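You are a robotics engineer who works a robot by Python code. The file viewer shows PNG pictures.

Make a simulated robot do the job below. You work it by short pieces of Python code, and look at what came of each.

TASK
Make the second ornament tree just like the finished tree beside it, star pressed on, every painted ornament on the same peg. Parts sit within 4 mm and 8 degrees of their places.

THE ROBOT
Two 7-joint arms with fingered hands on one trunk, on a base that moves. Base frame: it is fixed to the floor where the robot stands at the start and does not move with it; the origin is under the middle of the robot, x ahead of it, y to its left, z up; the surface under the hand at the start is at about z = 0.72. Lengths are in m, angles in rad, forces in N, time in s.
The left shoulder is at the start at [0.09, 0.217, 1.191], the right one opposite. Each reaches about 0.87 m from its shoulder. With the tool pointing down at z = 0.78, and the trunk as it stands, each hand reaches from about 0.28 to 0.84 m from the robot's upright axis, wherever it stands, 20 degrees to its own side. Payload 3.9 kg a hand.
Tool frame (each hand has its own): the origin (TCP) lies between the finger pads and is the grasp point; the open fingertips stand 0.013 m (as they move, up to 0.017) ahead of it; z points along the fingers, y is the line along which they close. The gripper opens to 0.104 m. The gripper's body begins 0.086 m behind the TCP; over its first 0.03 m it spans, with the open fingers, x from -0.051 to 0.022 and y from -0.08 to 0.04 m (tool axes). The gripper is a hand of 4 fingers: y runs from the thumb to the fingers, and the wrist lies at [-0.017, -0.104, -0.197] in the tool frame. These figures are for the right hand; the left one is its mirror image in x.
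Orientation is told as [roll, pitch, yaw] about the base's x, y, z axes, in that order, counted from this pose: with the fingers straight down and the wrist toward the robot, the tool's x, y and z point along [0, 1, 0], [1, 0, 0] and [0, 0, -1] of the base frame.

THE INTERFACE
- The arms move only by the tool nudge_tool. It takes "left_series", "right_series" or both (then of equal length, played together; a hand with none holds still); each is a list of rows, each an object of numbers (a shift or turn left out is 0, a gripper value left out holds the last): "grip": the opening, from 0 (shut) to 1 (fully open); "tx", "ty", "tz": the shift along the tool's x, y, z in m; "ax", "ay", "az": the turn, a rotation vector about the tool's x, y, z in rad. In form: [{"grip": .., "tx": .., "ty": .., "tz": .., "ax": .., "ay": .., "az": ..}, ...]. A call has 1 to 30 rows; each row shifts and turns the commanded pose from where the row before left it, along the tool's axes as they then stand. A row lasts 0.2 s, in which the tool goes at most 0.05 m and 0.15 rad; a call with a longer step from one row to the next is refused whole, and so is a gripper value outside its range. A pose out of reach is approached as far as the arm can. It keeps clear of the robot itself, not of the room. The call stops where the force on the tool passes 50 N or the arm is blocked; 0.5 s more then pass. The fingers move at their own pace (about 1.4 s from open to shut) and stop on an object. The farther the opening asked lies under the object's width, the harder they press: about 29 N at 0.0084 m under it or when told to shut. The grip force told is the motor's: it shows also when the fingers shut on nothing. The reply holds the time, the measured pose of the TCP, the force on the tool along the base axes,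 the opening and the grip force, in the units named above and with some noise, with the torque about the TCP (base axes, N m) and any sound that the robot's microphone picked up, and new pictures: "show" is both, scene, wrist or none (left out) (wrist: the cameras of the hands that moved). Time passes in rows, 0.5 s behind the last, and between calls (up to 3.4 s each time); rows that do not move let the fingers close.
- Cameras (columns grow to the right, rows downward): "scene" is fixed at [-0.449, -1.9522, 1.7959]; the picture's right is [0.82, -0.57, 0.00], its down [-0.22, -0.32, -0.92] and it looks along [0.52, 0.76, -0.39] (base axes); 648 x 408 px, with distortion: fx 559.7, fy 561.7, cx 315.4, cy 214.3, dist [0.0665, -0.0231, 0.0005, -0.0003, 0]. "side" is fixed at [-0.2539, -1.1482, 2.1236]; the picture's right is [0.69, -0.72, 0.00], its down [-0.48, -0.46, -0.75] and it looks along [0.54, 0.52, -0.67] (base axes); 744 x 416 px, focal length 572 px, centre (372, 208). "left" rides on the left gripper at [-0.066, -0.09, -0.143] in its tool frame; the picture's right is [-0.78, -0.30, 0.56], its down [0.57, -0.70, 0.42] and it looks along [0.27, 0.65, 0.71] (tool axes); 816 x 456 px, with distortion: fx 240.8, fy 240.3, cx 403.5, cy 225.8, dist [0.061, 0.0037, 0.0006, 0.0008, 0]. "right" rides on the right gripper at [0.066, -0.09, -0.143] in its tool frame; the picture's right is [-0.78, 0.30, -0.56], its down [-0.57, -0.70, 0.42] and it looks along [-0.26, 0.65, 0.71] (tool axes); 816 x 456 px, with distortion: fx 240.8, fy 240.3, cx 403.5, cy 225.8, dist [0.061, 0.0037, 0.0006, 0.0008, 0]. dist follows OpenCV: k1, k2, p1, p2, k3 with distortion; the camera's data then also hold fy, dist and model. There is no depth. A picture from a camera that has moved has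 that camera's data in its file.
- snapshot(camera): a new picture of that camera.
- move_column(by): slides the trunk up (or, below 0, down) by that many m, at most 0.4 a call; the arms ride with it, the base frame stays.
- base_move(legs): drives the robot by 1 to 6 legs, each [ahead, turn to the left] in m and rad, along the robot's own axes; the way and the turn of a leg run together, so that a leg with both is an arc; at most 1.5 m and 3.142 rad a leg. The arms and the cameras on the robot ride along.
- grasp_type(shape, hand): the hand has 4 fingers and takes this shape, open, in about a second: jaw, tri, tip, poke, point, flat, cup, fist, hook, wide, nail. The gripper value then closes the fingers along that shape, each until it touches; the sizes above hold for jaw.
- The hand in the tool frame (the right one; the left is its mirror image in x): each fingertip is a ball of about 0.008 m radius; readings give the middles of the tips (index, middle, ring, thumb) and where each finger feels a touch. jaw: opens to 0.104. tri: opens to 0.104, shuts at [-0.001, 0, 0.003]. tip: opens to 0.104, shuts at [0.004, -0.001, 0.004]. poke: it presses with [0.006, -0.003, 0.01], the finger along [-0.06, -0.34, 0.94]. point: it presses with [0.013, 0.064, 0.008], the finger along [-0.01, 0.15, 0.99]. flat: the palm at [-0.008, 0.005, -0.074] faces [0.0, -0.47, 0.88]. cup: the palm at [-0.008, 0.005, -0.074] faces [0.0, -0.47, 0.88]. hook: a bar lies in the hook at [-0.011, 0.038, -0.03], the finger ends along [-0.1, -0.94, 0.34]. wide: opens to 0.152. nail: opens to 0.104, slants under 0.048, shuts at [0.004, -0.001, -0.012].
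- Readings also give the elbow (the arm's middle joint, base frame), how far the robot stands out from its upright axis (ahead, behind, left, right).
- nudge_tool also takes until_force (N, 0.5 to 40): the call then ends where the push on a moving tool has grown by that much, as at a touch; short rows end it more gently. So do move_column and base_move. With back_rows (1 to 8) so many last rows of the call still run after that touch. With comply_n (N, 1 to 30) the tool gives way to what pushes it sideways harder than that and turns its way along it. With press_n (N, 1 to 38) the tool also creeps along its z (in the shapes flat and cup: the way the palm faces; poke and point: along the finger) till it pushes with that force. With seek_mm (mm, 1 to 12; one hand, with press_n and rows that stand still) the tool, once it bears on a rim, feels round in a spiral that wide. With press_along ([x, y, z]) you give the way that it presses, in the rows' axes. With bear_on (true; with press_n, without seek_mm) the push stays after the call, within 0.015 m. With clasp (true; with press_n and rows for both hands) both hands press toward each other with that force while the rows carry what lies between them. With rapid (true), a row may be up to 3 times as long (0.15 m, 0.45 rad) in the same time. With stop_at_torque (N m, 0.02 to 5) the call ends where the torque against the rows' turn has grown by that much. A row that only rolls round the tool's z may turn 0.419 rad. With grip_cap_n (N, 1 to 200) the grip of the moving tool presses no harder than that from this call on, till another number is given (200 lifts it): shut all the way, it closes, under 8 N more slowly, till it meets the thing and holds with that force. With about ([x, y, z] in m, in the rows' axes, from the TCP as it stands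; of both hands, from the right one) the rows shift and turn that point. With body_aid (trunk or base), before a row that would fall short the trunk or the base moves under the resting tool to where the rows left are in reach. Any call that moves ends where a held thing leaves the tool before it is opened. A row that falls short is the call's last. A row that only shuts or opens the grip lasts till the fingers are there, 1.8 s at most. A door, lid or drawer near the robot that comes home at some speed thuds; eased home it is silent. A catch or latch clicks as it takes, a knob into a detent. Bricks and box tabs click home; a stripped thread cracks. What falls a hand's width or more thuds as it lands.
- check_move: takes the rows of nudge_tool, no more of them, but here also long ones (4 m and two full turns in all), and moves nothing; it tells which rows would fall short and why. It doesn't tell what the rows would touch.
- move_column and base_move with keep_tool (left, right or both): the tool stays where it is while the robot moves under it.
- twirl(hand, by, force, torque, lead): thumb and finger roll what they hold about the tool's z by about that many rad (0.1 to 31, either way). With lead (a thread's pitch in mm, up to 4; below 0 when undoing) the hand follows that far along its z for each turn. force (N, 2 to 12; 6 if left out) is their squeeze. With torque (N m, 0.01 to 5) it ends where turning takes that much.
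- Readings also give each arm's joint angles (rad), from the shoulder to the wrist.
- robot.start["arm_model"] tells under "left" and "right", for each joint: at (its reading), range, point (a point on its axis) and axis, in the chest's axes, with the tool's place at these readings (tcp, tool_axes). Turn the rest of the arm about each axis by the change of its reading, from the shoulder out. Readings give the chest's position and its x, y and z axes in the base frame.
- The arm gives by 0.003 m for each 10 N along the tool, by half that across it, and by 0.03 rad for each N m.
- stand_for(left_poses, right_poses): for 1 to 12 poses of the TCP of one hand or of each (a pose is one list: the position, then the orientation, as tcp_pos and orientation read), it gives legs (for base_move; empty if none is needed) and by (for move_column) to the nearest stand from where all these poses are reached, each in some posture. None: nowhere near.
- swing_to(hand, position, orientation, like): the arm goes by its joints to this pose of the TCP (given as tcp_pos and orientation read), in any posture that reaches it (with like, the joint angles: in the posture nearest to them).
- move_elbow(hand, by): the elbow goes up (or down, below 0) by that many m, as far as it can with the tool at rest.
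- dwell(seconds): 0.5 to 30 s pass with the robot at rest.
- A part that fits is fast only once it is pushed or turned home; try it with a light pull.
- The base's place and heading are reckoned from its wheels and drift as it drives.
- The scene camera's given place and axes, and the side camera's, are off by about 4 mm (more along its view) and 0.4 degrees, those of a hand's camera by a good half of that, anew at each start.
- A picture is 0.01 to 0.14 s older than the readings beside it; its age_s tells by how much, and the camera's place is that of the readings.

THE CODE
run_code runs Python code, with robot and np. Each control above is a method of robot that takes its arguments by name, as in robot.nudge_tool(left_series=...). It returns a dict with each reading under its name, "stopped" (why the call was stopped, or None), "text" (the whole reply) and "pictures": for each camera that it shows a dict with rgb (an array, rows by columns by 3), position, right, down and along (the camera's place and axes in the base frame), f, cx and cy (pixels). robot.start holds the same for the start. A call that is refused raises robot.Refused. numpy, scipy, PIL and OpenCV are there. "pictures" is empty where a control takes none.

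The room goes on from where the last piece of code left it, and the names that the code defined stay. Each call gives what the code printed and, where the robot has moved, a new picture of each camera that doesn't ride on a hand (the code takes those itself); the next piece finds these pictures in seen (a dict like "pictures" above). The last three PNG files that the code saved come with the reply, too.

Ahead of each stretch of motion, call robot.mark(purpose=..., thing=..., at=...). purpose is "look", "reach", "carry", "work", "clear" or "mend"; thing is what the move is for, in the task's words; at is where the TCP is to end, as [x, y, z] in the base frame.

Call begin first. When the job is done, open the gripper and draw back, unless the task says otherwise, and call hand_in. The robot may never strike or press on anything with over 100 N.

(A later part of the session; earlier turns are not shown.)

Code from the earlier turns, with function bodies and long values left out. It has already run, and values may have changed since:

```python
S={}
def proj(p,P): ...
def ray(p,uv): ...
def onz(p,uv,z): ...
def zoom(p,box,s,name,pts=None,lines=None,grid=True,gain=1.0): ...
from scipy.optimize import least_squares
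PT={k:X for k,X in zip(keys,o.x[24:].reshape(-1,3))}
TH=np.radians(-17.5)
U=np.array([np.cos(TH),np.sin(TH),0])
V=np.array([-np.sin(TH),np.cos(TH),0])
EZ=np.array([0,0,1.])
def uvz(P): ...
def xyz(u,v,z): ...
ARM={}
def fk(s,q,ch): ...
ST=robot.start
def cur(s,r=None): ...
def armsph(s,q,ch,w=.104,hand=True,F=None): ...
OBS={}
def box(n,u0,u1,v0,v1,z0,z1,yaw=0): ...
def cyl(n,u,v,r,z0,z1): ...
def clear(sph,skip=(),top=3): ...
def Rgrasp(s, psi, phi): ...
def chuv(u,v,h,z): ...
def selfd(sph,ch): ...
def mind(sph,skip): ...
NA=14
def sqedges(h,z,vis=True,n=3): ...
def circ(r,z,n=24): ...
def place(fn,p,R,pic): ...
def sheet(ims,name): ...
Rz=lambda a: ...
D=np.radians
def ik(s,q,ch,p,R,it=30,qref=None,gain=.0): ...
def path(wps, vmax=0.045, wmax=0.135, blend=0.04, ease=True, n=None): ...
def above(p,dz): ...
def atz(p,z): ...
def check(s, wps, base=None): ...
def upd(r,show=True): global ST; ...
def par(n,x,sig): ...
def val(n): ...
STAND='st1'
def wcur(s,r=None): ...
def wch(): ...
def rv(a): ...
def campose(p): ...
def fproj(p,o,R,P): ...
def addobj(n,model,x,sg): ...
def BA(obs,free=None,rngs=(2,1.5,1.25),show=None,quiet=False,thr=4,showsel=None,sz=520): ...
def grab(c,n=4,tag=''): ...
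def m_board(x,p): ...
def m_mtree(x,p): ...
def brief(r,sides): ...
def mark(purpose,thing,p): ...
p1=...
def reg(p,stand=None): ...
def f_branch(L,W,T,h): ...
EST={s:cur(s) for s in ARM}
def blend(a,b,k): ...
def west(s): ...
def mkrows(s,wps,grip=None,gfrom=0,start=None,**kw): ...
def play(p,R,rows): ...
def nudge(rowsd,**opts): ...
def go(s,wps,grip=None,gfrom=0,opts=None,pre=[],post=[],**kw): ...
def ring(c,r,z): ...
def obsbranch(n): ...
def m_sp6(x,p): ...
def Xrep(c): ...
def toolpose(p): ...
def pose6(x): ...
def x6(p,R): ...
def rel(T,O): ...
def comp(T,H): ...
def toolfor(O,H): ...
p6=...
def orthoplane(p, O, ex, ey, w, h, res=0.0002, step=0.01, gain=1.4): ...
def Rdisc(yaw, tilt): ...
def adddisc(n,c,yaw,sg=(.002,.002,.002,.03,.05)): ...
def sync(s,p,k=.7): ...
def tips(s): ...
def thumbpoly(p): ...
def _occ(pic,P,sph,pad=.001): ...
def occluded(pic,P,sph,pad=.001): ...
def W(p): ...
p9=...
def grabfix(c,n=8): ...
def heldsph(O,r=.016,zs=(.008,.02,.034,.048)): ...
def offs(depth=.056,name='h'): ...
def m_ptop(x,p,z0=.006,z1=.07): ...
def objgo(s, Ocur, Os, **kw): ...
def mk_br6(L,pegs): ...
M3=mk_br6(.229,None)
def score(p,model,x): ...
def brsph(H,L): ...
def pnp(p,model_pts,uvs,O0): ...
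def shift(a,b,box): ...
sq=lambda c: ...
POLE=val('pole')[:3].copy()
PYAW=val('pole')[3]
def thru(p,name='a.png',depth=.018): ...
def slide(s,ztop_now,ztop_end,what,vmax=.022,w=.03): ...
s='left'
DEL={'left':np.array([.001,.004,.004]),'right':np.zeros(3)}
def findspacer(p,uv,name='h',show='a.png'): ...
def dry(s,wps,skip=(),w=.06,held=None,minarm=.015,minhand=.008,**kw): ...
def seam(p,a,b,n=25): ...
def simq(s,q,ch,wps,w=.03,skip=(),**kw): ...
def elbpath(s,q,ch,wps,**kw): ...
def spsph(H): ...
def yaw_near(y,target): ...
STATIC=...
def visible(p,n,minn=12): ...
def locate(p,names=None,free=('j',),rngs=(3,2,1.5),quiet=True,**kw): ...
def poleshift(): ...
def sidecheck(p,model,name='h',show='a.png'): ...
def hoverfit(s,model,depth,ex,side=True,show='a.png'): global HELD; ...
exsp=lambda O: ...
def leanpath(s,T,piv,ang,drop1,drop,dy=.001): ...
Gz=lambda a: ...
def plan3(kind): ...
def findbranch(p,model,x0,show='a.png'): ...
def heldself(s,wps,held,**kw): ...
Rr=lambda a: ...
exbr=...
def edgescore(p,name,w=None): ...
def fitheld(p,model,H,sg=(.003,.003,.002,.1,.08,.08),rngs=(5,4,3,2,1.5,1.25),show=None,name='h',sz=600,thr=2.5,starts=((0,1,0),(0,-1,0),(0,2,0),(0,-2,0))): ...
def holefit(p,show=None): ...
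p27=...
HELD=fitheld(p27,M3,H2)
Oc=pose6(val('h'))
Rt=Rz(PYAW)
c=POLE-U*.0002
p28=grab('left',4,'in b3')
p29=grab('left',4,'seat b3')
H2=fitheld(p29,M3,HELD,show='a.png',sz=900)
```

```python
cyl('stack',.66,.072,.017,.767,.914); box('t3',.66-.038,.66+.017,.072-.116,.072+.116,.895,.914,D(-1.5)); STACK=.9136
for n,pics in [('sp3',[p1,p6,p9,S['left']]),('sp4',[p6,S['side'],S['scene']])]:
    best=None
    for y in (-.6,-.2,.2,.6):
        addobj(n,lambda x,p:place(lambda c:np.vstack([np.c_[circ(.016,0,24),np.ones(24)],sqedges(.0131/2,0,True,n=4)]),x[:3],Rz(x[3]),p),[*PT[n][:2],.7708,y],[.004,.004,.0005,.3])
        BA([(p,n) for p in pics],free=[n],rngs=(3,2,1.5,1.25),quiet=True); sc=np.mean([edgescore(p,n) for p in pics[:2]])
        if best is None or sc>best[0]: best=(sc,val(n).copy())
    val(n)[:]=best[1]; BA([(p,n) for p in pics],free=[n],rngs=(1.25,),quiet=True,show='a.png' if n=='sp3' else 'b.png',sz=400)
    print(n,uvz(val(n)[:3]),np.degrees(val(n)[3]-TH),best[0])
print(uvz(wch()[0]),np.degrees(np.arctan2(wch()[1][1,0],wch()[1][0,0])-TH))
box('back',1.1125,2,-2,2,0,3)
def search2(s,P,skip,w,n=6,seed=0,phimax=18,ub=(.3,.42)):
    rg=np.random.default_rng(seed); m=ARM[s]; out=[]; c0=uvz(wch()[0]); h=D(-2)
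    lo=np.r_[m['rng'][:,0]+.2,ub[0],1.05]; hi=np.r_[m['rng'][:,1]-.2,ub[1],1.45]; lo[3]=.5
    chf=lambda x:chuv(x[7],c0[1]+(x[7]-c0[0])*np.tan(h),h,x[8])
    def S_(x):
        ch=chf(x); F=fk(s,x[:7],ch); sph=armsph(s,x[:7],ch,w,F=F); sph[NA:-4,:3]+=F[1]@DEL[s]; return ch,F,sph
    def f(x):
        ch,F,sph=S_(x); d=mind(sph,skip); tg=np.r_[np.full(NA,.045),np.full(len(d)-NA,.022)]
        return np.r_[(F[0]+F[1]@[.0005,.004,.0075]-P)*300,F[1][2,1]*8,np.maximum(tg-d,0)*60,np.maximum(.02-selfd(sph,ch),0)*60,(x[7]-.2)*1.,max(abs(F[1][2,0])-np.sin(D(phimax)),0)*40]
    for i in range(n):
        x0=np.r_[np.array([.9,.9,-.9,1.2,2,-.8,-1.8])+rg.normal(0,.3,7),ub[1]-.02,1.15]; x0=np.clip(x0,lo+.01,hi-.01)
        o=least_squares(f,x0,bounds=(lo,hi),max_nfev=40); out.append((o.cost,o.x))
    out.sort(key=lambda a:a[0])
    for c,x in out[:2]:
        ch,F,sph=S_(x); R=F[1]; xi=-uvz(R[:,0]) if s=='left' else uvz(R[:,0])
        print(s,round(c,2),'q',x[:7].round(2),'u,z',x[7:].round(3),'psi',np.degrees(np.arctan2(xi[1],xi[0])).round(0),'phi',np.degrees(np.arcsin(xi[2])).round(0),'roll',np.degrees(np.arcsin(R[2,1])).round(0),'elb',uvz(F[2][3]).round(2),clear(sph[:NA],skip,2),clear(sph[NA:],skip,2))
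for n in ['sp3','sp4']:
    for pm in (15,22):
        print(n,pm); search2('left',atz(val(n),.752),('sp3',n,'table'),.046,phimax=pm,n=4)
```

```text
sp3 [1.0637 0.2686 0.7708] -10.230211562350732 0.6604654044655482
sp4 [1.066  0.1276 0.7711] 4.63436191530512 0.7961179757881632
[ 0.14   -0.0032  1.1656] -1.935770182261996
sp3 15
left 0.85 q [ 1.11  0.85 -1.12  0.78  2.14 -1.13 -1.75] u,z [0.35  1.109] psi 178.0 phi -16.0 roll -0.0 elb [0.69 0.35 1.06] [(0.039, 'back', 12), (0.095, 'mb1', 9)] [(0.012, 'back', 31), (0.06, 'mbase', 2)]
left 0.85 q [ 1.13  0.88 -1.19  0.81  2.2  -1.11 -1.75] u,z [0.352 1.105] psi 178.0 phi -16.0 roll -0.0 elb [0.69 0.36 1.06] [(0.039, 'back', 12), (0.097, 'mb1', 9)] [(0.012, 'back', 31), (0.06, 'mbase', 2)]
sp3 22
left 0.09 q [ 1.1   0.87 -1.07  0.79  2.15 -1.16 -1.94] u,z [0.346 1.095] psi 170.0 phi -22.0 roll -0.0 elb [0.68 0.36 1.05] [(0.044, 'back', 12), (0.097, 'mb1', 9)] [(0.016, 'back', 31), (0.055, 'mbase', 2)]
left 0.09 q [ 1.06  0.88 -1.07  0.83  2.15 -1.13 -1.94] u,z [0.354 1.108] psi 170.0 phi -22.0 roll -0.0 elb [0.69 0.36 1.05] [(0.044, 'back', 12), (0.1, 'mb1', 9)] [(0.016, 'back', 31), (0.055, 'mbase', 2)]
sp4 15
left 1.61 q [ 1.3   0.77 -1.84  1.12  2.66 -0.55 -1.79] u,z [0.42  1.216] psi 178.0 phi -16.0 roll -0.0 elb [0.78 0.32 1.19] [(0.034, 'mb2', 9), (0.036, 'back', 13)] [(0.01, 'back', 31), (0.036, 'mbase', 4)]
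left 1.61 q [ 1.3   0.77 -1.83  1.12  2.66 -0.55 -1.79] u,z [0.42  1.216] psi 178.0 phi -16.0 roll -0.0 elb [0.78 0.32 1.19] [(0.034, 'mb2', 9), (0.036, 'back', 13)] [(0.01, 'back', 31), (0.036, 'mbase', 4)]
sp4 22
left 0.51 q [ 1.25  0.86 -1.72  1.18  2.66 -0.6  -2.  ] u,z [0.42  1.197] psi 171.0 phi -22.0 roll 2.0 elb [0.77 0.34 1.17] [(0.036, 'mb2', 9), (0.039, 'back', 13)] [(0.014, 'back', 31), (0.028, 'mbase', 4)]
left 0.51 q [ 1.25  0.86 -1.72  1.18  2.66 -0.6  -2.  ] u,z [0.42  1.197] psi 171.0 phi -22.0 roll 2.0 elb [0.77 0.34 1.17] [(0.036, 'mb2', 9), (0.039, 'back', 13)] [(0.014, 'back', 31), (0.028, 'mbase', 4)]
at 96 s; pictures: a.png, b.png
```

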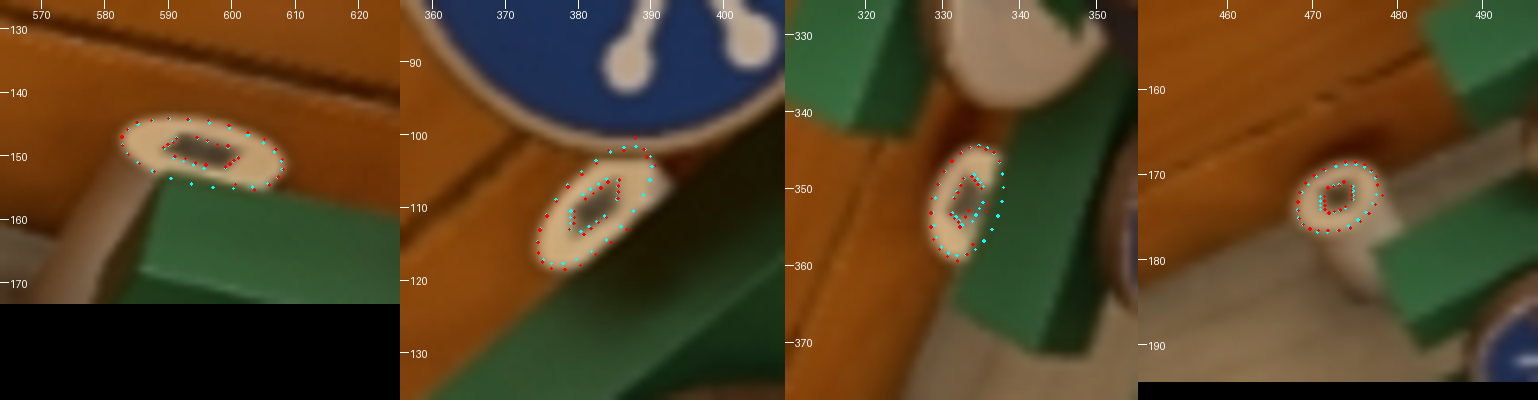

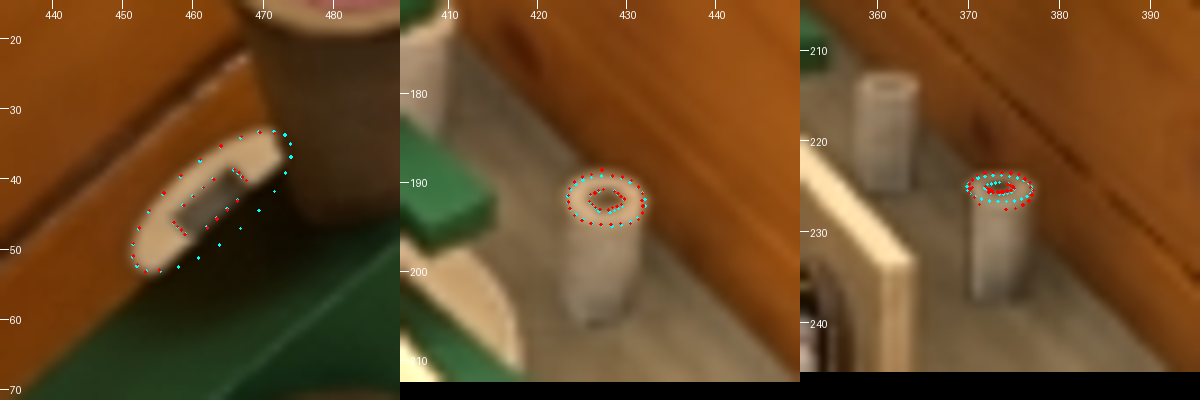

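```python
s='left'; T0=west(s); G3=Rgrasp(s,D(176),D(-17)); ch0=wch(); fw=ch0[1][:,0]*[1,1,0]
HS3=np.array([.0005,.004,.0075])
g3=atz(val('sp3'),.752)-G3@HS3; pre3=above(g3,.065); ride=xyz(.73,.345,.98)
wA=[(above(T0[0],.04)+V*.012,T0[1]),(xyz(.71,.25,.99),Rgrasp(s,D(-130),0)),(ride,G3)]
ok=dry(s,wA,w=.054,blend=.025,skip=('stack',)); q=np.array(ST['left_joint angles'])
for p,R in path([T0]+wA,blend=.025): q=ik(s,q,ch0,p,R)[0]
for d in (.1,.17,.235):
    ch=(ch0[0]+fw*d,ch0[1]); print(d,clear(armsph(s,q,ch,.054)),clear(armsph('right',np.array(ST['right_joint angles']),ch)))
wB=[(ride+fw*.235,G3),(above(pre3,.05)+V*.015-U*.01,G3),(pre3,G3),(g3,G3)]
qq=simq(s,q,ch,wB,w=.05,skip=('sp3',))
c=uvz(ch[0]); print(check(s,[(ride+fw*.235,G3)]+wB[1:],(c[0],c[1],D(-1.94),c[2])))
```

```text
left n=15 err=0.000 arm=(0.022, 'lwall', 5, 7) hand=(0.009, 't3', 44, 0) held=(9,) jm=(0.13, 4, 0) q=[ 0.9   1.53 -0.83  1.59  2.25 -1.21 -1.53] elb=[0.35 0.48 1.2 ]
0.1 [(0.031, 'lwall', 5), (0.09, 'mb1', 45), (0.091, 'mo1', 33)] [(0.159, 'cup', 5), (0.163, 'rack', 21), (0.186, 'rackorn', 21)]
0.17 [(0.033, 'lwall', 5), (0.079, 'mb1', 21), (0.084, 'mo1', 21)] [(0.136, 'cup', 5), (0.157, 'rack', 33), (0.181, 'card', 45)]
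0.235 [(0.036, 'lwall', 5), (0.086, 'mb2', 16), (0.088, 'mb1', 21)] [(0.133, 'cup', 5), (0.16, 'rack', 58), (0.175, 'card', 45)]
 left n=8 err=0.000 arm=(0.036, 'back', 12, 5) hand=(0.013, 'back', 31, 6) held=(9,) self=0.142 jm=(0.65, 5, 0) q=[ 0.95  0.81 -0.96  0.81  2.01 -1.1  -1.84] elb=[0.7  0.36 1.08]
every row is in reach
at 96 s; pictures: scene, side
```

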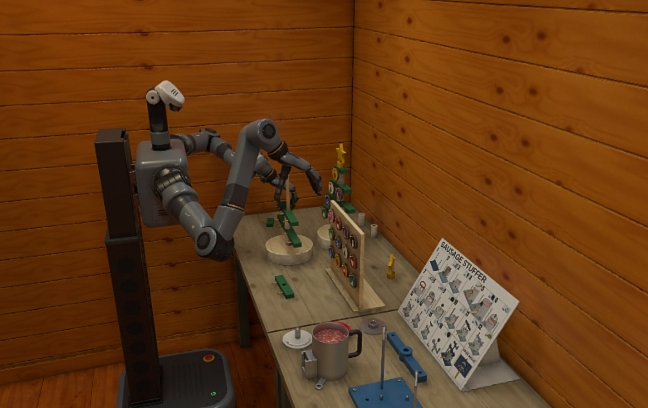

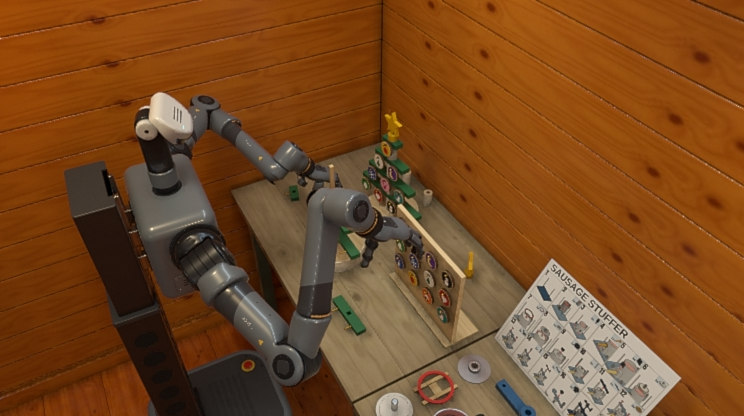

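```python
NST=[1]
def drive(legs,**kw):
    global STAND
    upd(robot.base_move(legs=legs,**kw),False); brief(ST,list(ARM)); print(ST['robot x, y, heading'])
    NST[0]+=1; n=f'st{NST[0]}'; par(n,val(STAND).copy(),[.004,.004,.008]); STAND=n
    for s in ARM: EST[s]=cur(s)
def relocate(pics,names=None,show=None,sz=900):
    L=[(p,n) for p in pics for n in (names or STATIC) if visible(p,n)]
    BA(L,free=[STAND],rngs=(5,4,3,2),quiet=True); BA(L,free=[STAND,'j'],rngs=(2,1.5,1.25),show=show,sz=sz); return L
mark('clear','three-peg branch',above(T0[0],.04)); nudge({s:[dict(grip=.52)]})
mark('reach','third spacer',ride+fw*.235)
go(s,wA,blend=.025)
if not ST['stopped']:
    drive([[.235,0]])
    pl=grab('left',6,'B'); pr=grab('right',6,'B')
    zoom(pl,(0,0,816,456),2,'a.png',grid=False,gain=1.3); zoom(pr,(0,0,816,456),2,'b.png',grid=False,gain=1.2)
```

```text
vs plan mm [-0.2  0.1 -0.1] deg [ 0.1  0.  -0.1]
left uvz [0.6598 0.1174 0.9156] F [0.0, 0.6, 0.2] T [0.0, -0.01, 0.0] w 0.0542 ff 0.1 q [ 0.9   1.27 -1.17  2.35  0.63 -1.25  1.41] elb [0.4  0.45 1.14] chz 1.1656
  t 97.5 stopped: None left_mean force: [0.18, -0.04, 0.35] right_mean force: [0.01, -0.26, 0.02] left joints allow a turn about the tool's z of: [4.189, -1.571]
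  vs plan mm [-0.8 -0.2  0.4] deg [0.1 0.1 0.1]
left uvz [0.7292 0.3448 0.9804] F [0.3, 0.4, 0.6] T [0.0, -0.04, -0.01] w 0.0542 ff 0.1 q [ 0.9   1.53 -0.83  1.58  2.25 -1.2  -1.54] elb [0.34 0.48 1.2 ] chz 1.1699
  t 100.9 stopped: None left joints allow a turn about the tool's z of: [2.094, -0.873]
left uvz [0.9627 0.3385 0.9786] F [0.4, 0.5, 0.2] T [0.03, -0.01, -0.01] w 0.0542 ff 0.0 q [ 0.9   1.53 -0.83  1.59  2.25 -1.2  -1.53] elb [0.58 0.48 1.2 ] chz 1.1704
right uvz [ 0.8097 -0.4139  1.1842] F [1.0, 1.0, -0.1] T [-0.03, 0.03, -0.01] w 0.1038 ff 0.2 q [ 0.4   1.12  0.5   2.23  1.28 -2.01  0.52] elb [ 0.53 -0.5   1.08] chz 1.1704
  t 103.0 stopped: None
[0.3512, -0.1213, -0.334]
at 103 s; pictures: scene, side, a.png, b.png
```

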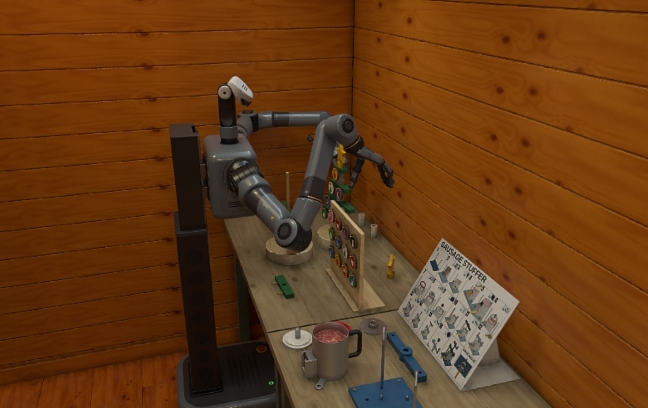

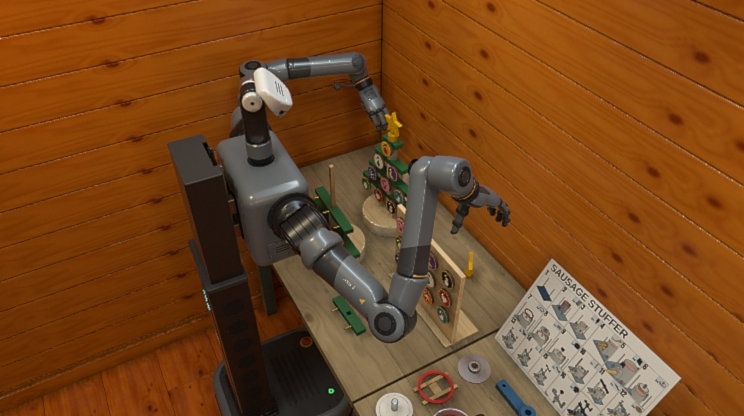

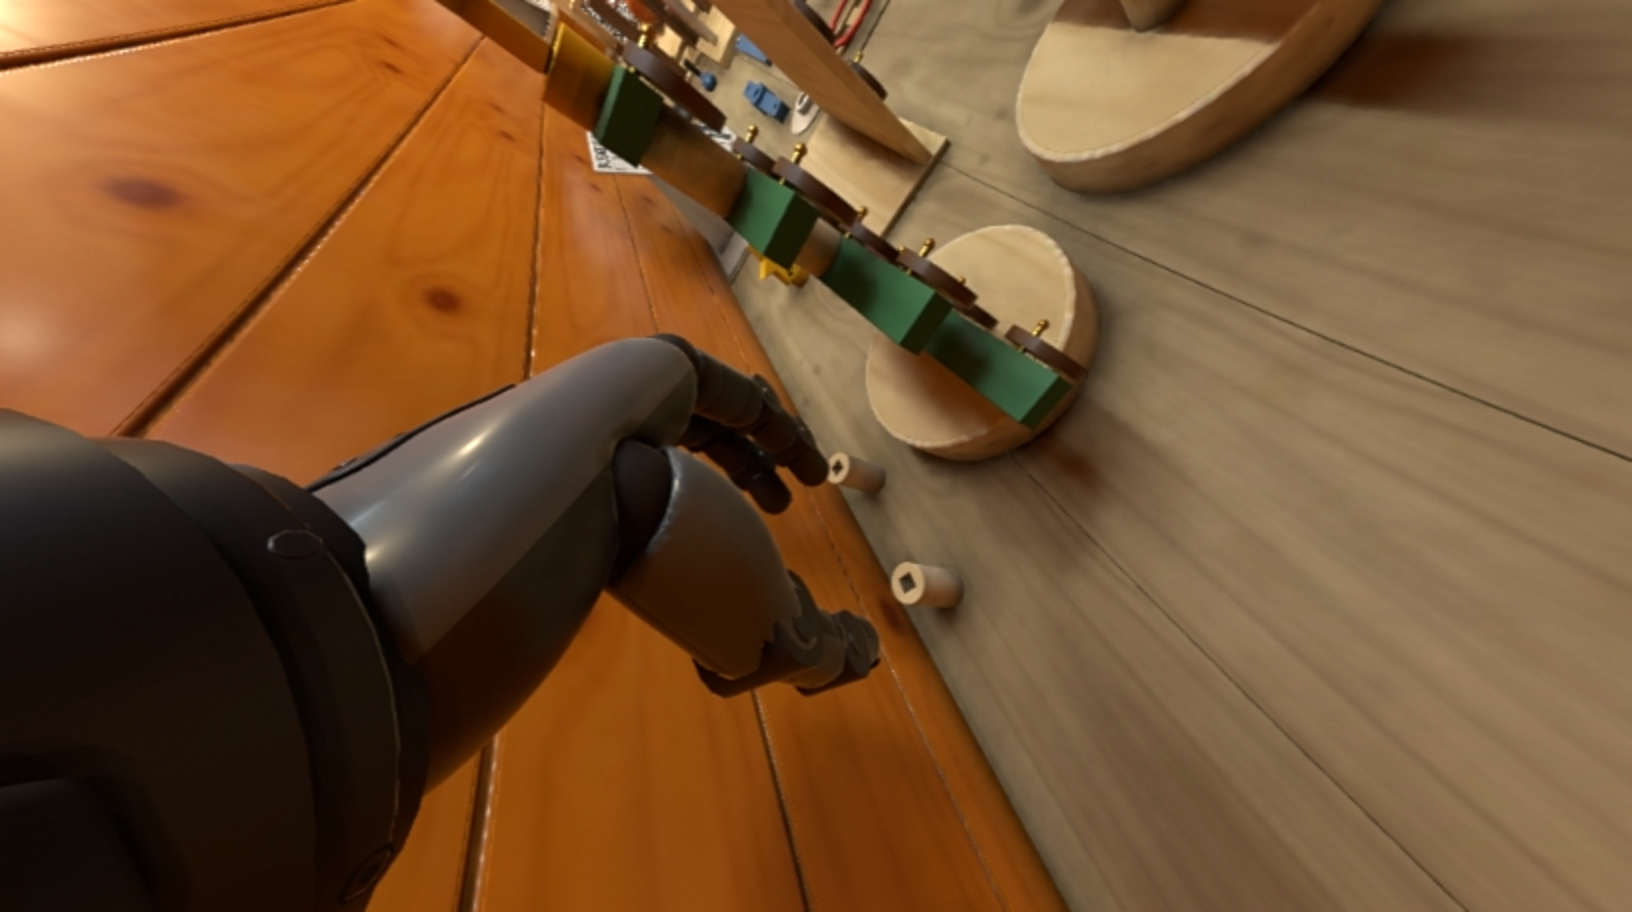

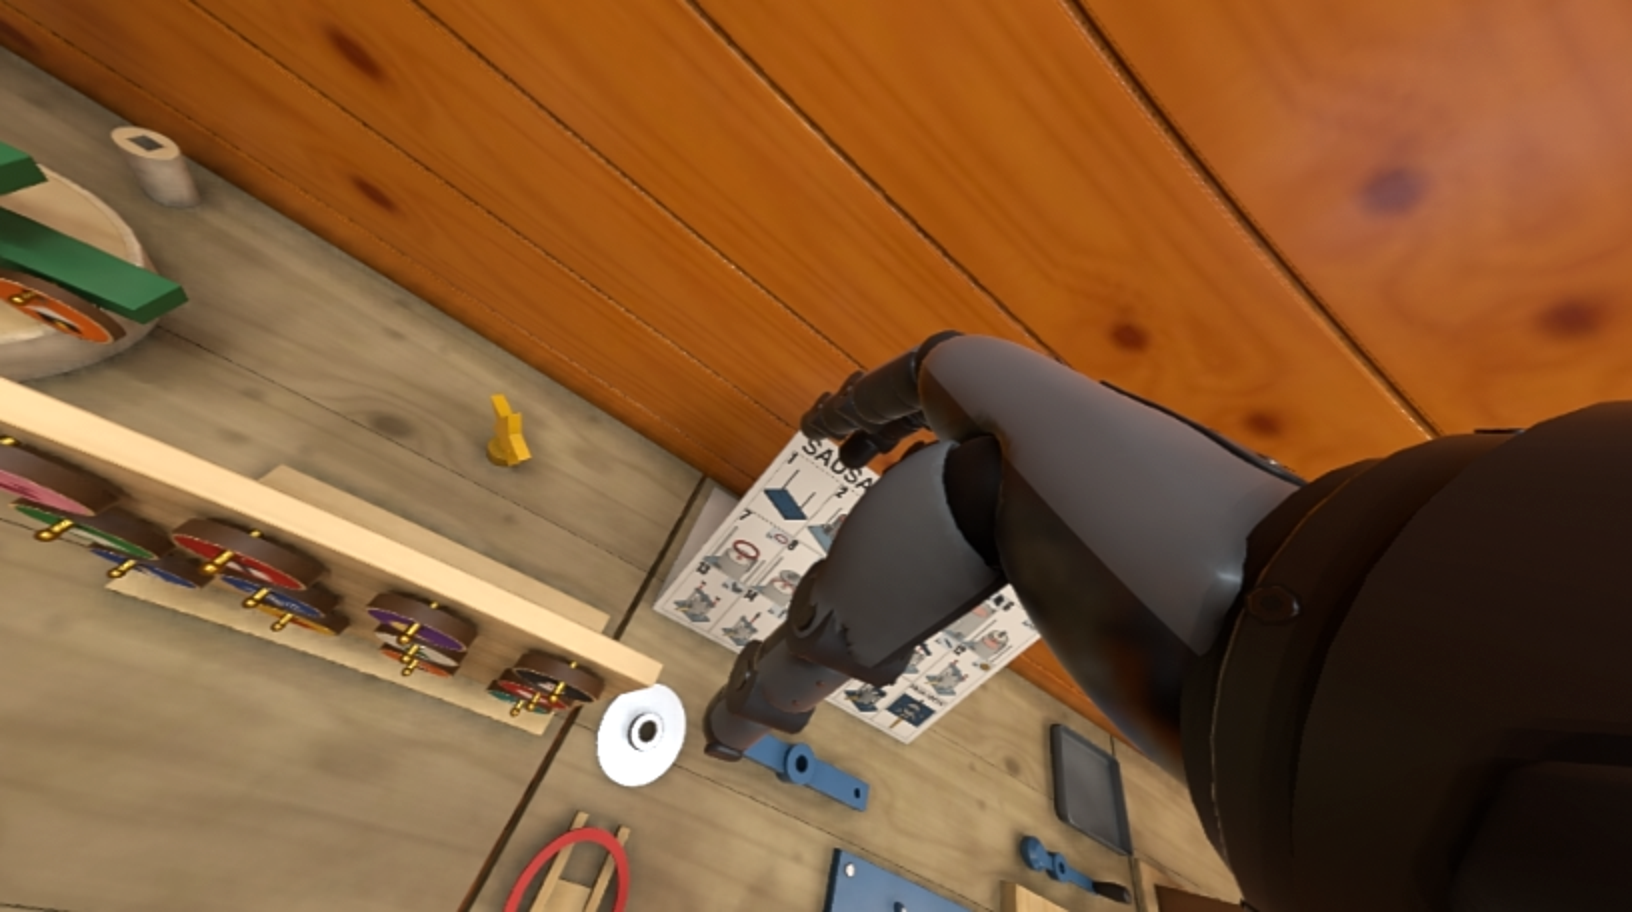

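```python
L=[(pl,'mtree'),(pl,'sp3'),(pl,'sp4'),(pr,'rack'),(pr,'sp4'),(pr,'mtree')]
BA(L,free=[STAND],rngs=(5,4,3,2),quiet=True); BA(L,free=[STAND,'j'],rngs=(2,1.5,1.25),show='a.png',sz=700)
BA([(pl,'sp3'),(pl,'sp4'),(pr,'sp4'),(p1,'sp3'),(p6,'sp4')],free=['sp3','sp4'],rngs=(2,1.5,1.25),quiet=True)
for n in ('sp3','sp4'): print(n,uvz(val(n)[:3]),np.degrees(val(n)[3]-TH))
w=W(pl)
for uv in [(422,252),(460,320),(535,456)]: print('table edge',uvz(onz(w,uv,.7155)))
# plank seams: depth of the wall from two cameras
def lineplane(p,a,b):
    w=W(p); N=np.cross(ray(w,a),ray(w,b)); N/=np.linalg.norm(N); return N,N@w['position']
mt=val('mtree'); Rm=Rz(mt[3]); ims=[]
for i,y in [(0,.117),(1,.078),(2,.039)]:
    O=np.array([mt[0],mt[1],mt[2]+i*mt[4]-.009])+Rm@[-.016,y,0]; ims.append(orthoplane(w,O,-Rm[:,0],EZ,.06,.08,res=.00012,step=.005,gain=1.8))
sheet(ims,'b.png')
rk=val('rack'); Rr_=Rz(rk[3]); O=rk[:3]+Rr_@[0,-.16,-.04]
orthoplane(W(pr),O,-Rr_[:,1],Rr_[:,0],.34,.08,res=.0002,step=.01,gain=1.5).save('c.png')
```

```text
st2 [ 0.0016  0.     -0.0064] sd [0.0005 0.0005 0.0007]
j43:mtree:49:0.28 j43:sp3:39:0.20 j43:sp4:36:0.21 j44:rack:96:0.26 j44:sp4:16:0.62 j44:mtree:6:0.42
sp3 [1.0627 0.2688 0.7714] -8.943028382886201
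sp4 [1.067  0.1273 0.7705] 3.5485882927184944
table edge [1.1157 0.1213 0.7155]
table edge [1.1133 0.2886 0.7155]
table edge [1.1123 0.4639 0.7155]
at 103 s; pictures: a.png, b.png, c.png
```

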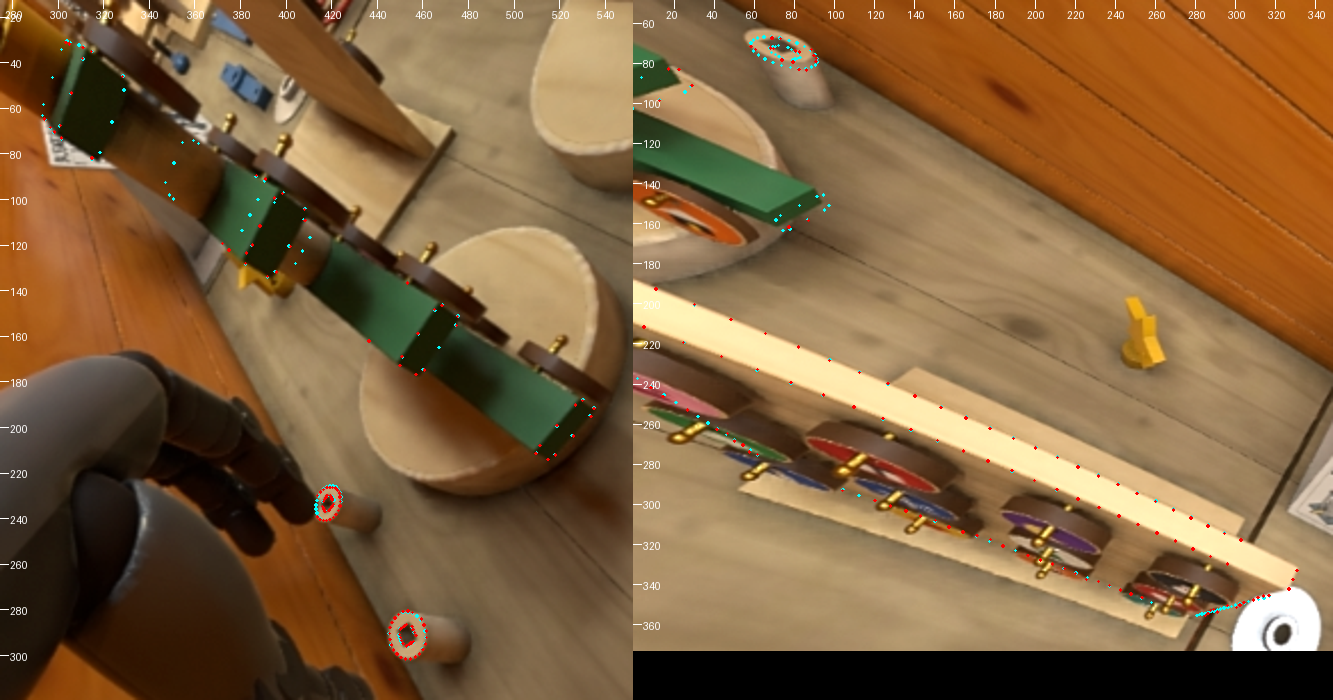

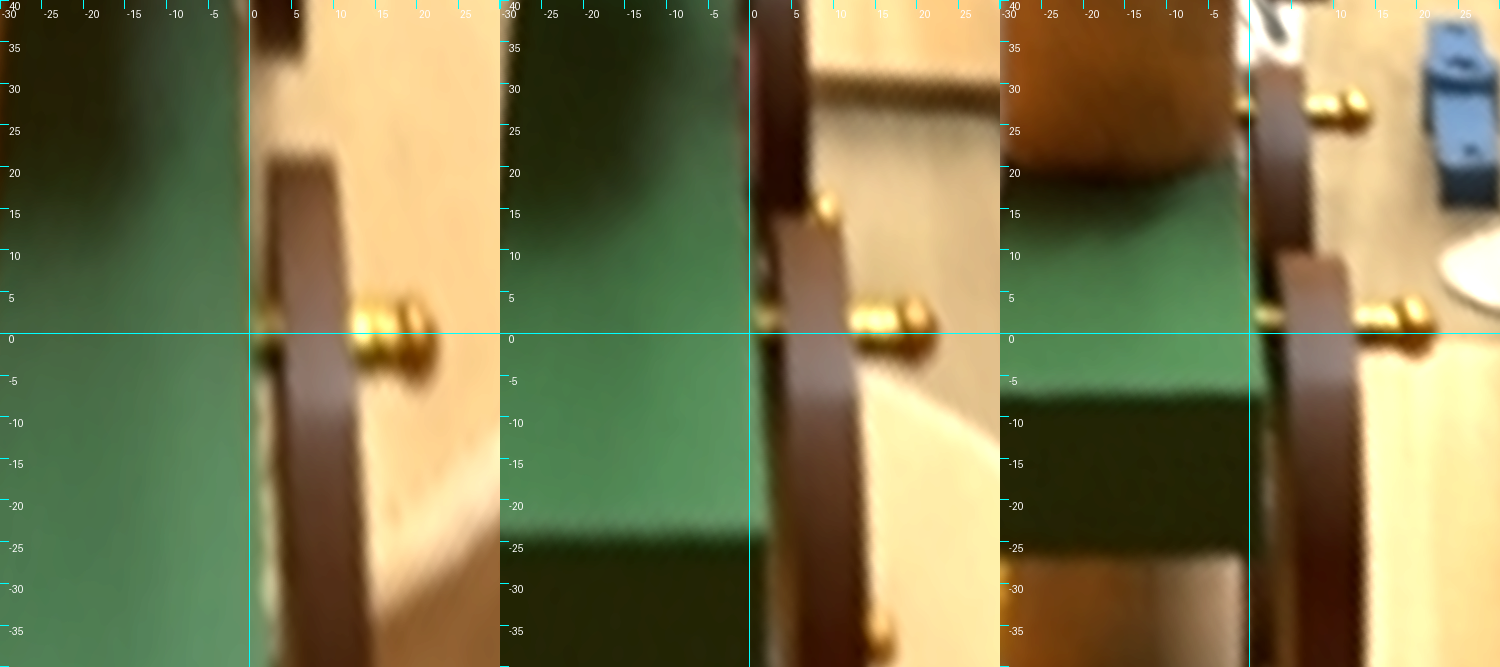

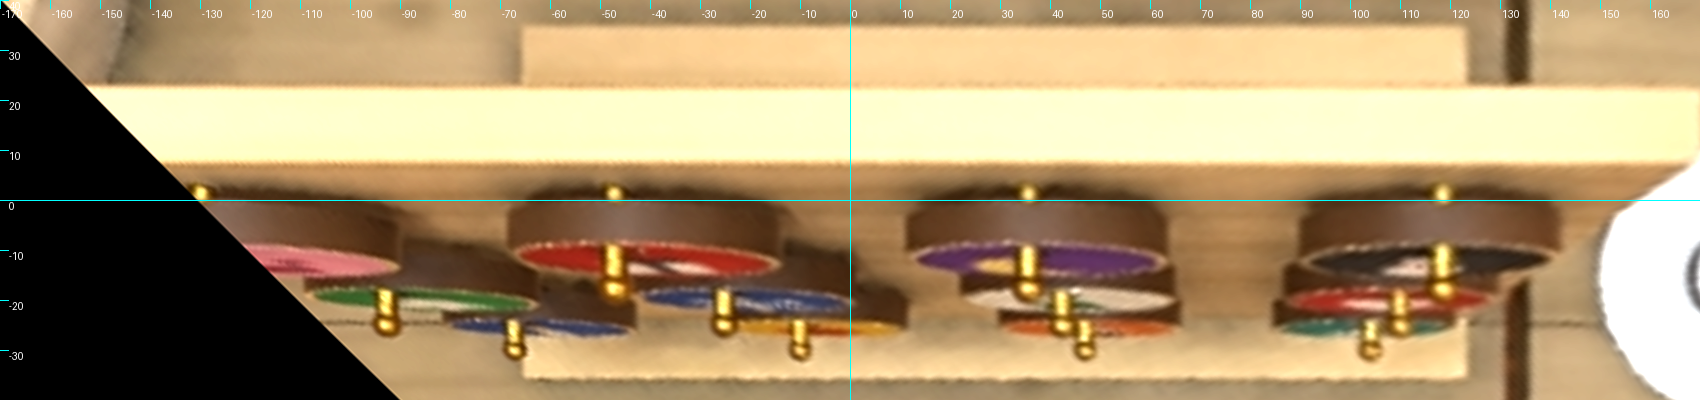

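```python
import inspect
sd=grabfix('side'); zoom(sd,(200,60,620,400),2.6,'a.png',gain=1.2)
pl=grab('left',6); zoom(pl,(0,0,816,456),1.6,'b.png',gain=1.2)
pr=grab('right',6); zoom(pr,(0,0,816,456),1.6,'c.png',gain=1.2)
for k,v in OBS.items(): print(k,v)
```

```text
table ('b', array([ 0.826 , -0.52  ,  0.6675]), array([0.374 , 1.08  , 0.0475]), 0)
back ('b', array([1.5562, 0.    , 1.5   ]), array([0.4437, 2.    , 1.5   ]), 0)
lwall ('b', array([0.   , 1.032, 1.5  ]), array([2.   , 0.468, 1.5  ]), 0)
base2 ('c', array([0.66  , 0.072 , 0.7435]), array([0.1   , 0.0235]), 0)
pole ('c', array([0.66 , 0.072, 0.924]), array([0.008, 0.157]), 0)
mbase ('c', array([0.905 , 0.123 , 0.7435]), array([0.1   , 0.0235]), 0)
mtrunk ('c', array([0.905 , 0.123 , 0.9335]), array([0.017 , 0.1665]), 0)
mb0 ('b', array([0.905 , 0.123 , 0.8345]), array([0.016 , 0.156 , 0.0075]), np.float64(0.09948376736367678))
mo0 ('b', array([0.8785, 0.123 , 0.8195]), array([0.0105, 0.146 , 0.0275]), np.float64(0.09948376736367678))
mb1 ('b', array([0.905 , 0.123 , 0.9085]), array([0.016 , 0.117 , 0.0075]), np.float64(0.09948376736367678))
mo1 ('b', array([0.8785, 0.123 , 0.8935]), array([0.0105, 0.107 , 0.0275]), np.float64(0.09948376736367678))
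mb2 ('b', array([0.905 , 0.123 , 0.9825]), array([0.016 , 0.078 , 0.0075]), np.float64(0.09948376736367678))
mo2 ('b', array([0.8785, 0.123 , 0.9675]), array([0.0105, 0.068 , 0.0275]), np.float64(0.09948376736367678))
mb3 ('b', array([0.905 , 0.123 , 1.0565]), array([0.016 , 0.039 , 0.0075]), np.float64(0.09948376736367678))
mo3 ('b', array([0.8785, 0.123 , 1.0415]), array([0.0105, 0.029 , 0.0275]), np.float64(0.09948376736367678))
mstar ('b', array([0.905, 0.123, 1.13 ]), array([0.007, 0.045, 0.05 ]), np.float64(0.09948376736367678))
rack ('b', array([ 0.7885, -0.2725,  0.869 ]), array([0.0075, 0.1605, 0.149 ]), 0)
rackorn ('b', array([ 0.77  , -0.2725,  0.88  ]), array([0.011 , 0.1475, 0.11  ]), 0)
rackfoot ('b', array([ 0.8175, -0.2725,  0.724 ]), array([0.0575, 0.1605, 0.004 ]), 0)
card ('b', array([ 0.98 , -0.775,  0.86 ]), array([0.13 , 0.325, 0.14 ]), 0)
cup ('b', array([ 0.625, -0.725,  0.81 ]), array([0.125, 0.175, 0.09 ]), 0)
sp3 ('c', array([1.063 , 0.2698, 0.7475]), array([0.016 , 0.0275]), 0)
sp4 ('c', array([1.0666, 0.1275, 0.7475]), array([0.016 , 0.0275]), 0)
star ('c', array([ 0.987, -0.235,  0.775]), array([0.04 , 0.055]), 0)
b1 ('b', array([0.6531, 0.4129, 0.716 ]), array([0.038 , 0.0359, 0.016 ]), np.float64(-0.30411555208164986))
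b2 ('b', array([ 0.5721, -0.1959,  0.7164]), array([0.038 , 0.0753, 0.0164]), np.float64(0.049020787444119196))
stack ('c', array([0.66  , 0.072 , 0.8405]), array([0.017 , 0.0735]), 0)
t4 ('b', array([0.6495, 0.072 , 0.8305]), array([0.0275, 0.155 , 0.0095]), np.float64(-0.026179938779914945))
t3 ('b', array([0.6495, 0.072 , 0.9045]), array([0.0275, 0.116 , 0.0095]), np.float64(-0.026179938779914945))
at 103 s; pictures: a.png, b.png, c.png
```

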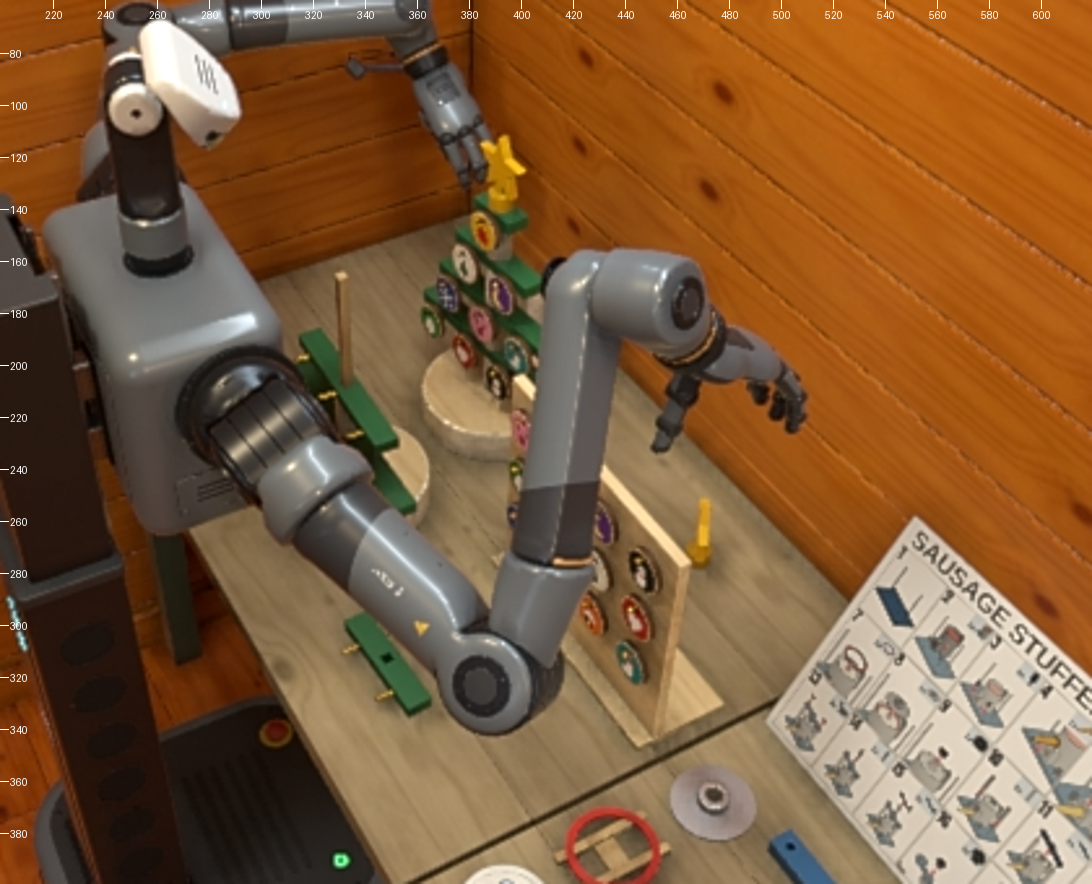

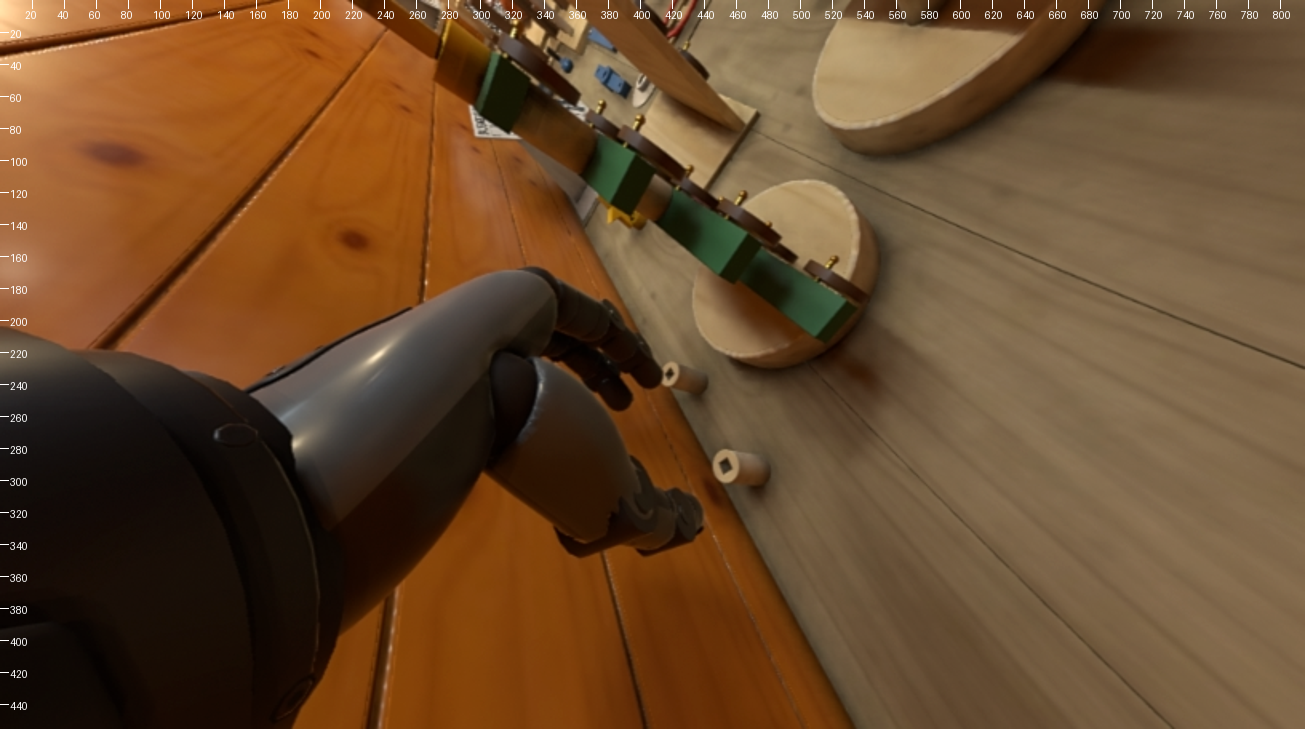

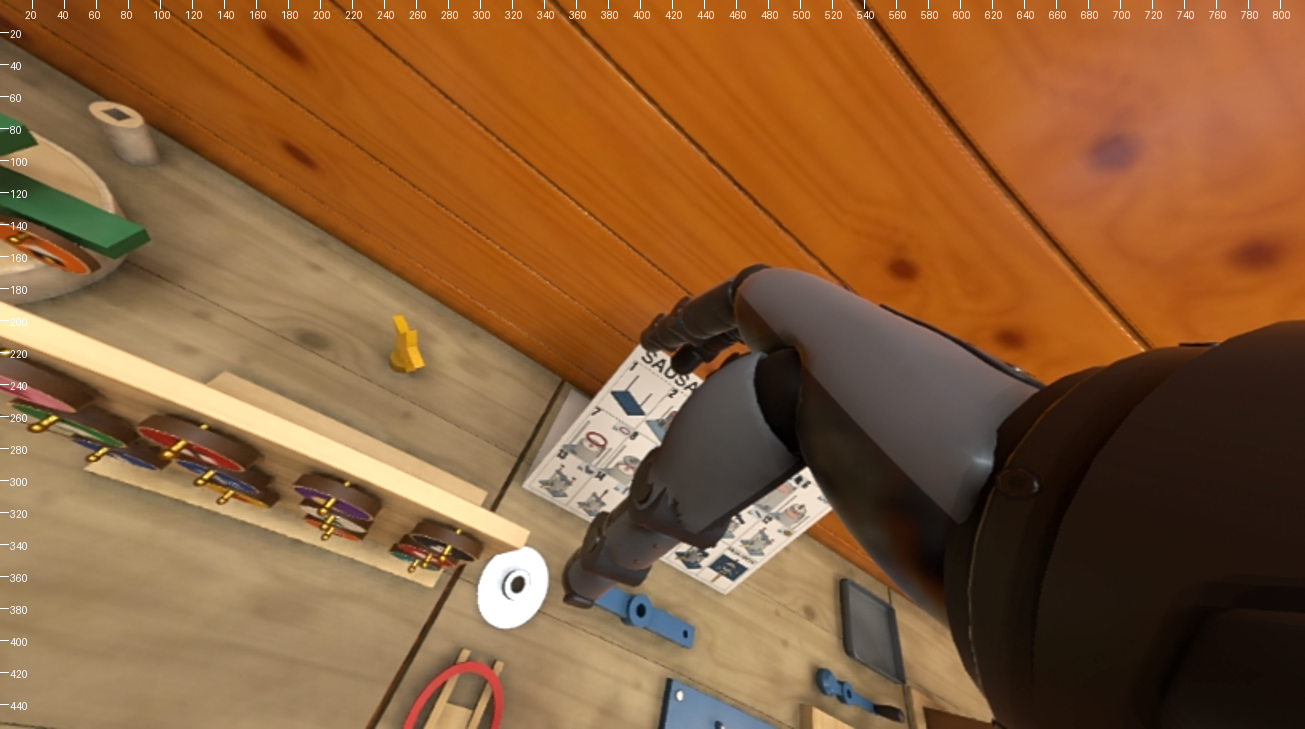

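```python
HS3=np.array([.0005,.004,.0075]); g3=atz(val('sp3'),.752)-G3@HS3; pre3=above(g3,.065)
wp=[(above(pre3,.05)+V*.015-U*.01,G3),(pre3,G3)]
print(dry('left',wp,w=.046,vmax=.12,blend=.03))
print(uvz(g3),ST['left_width'],DEL)
```

```text
 left n=4 err=0.000 arm=(0.036, 'back', 12, 3) hand=(0.012, 'back', 31, 3) held=(9,) jm=(0.69, 5, 0) q=[ 0.97  0.96 -0.96  1.04  2.02 -1.11 -1.69] elb=[0.69 0.39 1.11]
True
[1.0603 0.2729 0.759 ] 0.0542 {'left': array([0.001, 0.004, 0.004]), 'right': array([0., 0., 0.])}
at 103 s; pictures: scene, side
```

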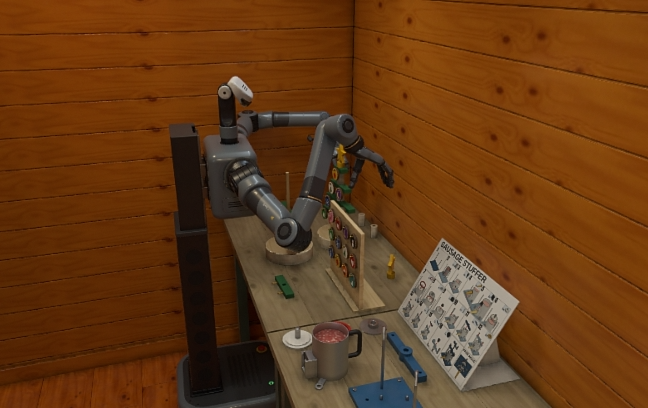

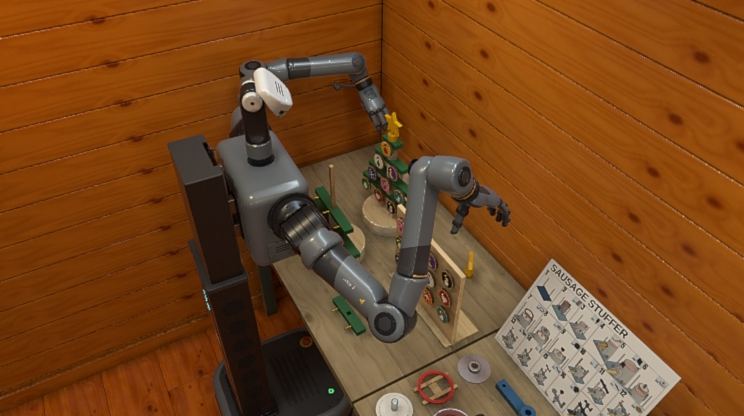

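```python
kw=dict(vmax=.035,blend=.03)
if dry('left',wp,w=.046,**kw):
    mark('reach','third spacer',g3); go('left',wp,grip=.44,**kw)
    p=grab('left',6); locate(p); 
    uv=proj(W(p),val('sp3')[:3])[0]; print(uv); x=findspacer(p,uv,show='a.png'); print((uvz(x[:3]-val('sp3')[:3])*1000).round(1))
    zoom(p,(0,0,816,456),1.5,'b.png',gain=1.3)
```

```text
left n=8 err=0.000 arm=(0.036, 'back', 12, 7) hand=(0.012, 'back', 31, 7) held=(9,) jm=(0.64, 5, 0) q=[ 0.97  0.96 -0.96  1.04  2.02 -1.11 -1.69] elb=[0.69 0.39 1.11]
  vs plan mm [-1.5  0.   0.9] deg [-0.   0.2  0.1]
left uvz [1.0588 0.273  0.8249] F [-0.3, -0.1, 0.2] T [-0.04, -0.01, 0.01] w 0.0452 ff 0.0 q [ 0.96  0.96 -0.94  1.04  2.   -1.12 -1.68] elb [0.69 0.39 1.11] chz 1.1712
  t 105.0 stopped: None left joints allow a turn about the tool's z of: [0.698, -0.698]
Traceback (most recent call last):
  File "code79", line 4, in <module>
    p=grab('left',6); locate(p);
                      ~~~~~~^^^
  File "code56", line 9, in locate
    L=[(p,n) for n in (names or STATIC) if visible(p,n)]; BA(L,free=list(free),rngs=rngs,quiet=quiet,**kw); print(' located by',[n for _,n in L],'jitter',(val(p['id'])*1000).round(1)); return L
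                                                          ~~^^^^^^^^^^^^^^^^^^^^^^^^^^^^^^^^^^^^^^^^^^^^^^
  File "code15", line 69, in BA
    y=np.concatenate([(val(k)-PAR[k]['m'])/PAR[k]['s'] for k in names]); H+=np.eye(N); dy=-np.linalg.solve(H,g+y)
ValueError: need at least one array to concatenate
at 105 s; pictures: scene, side
```

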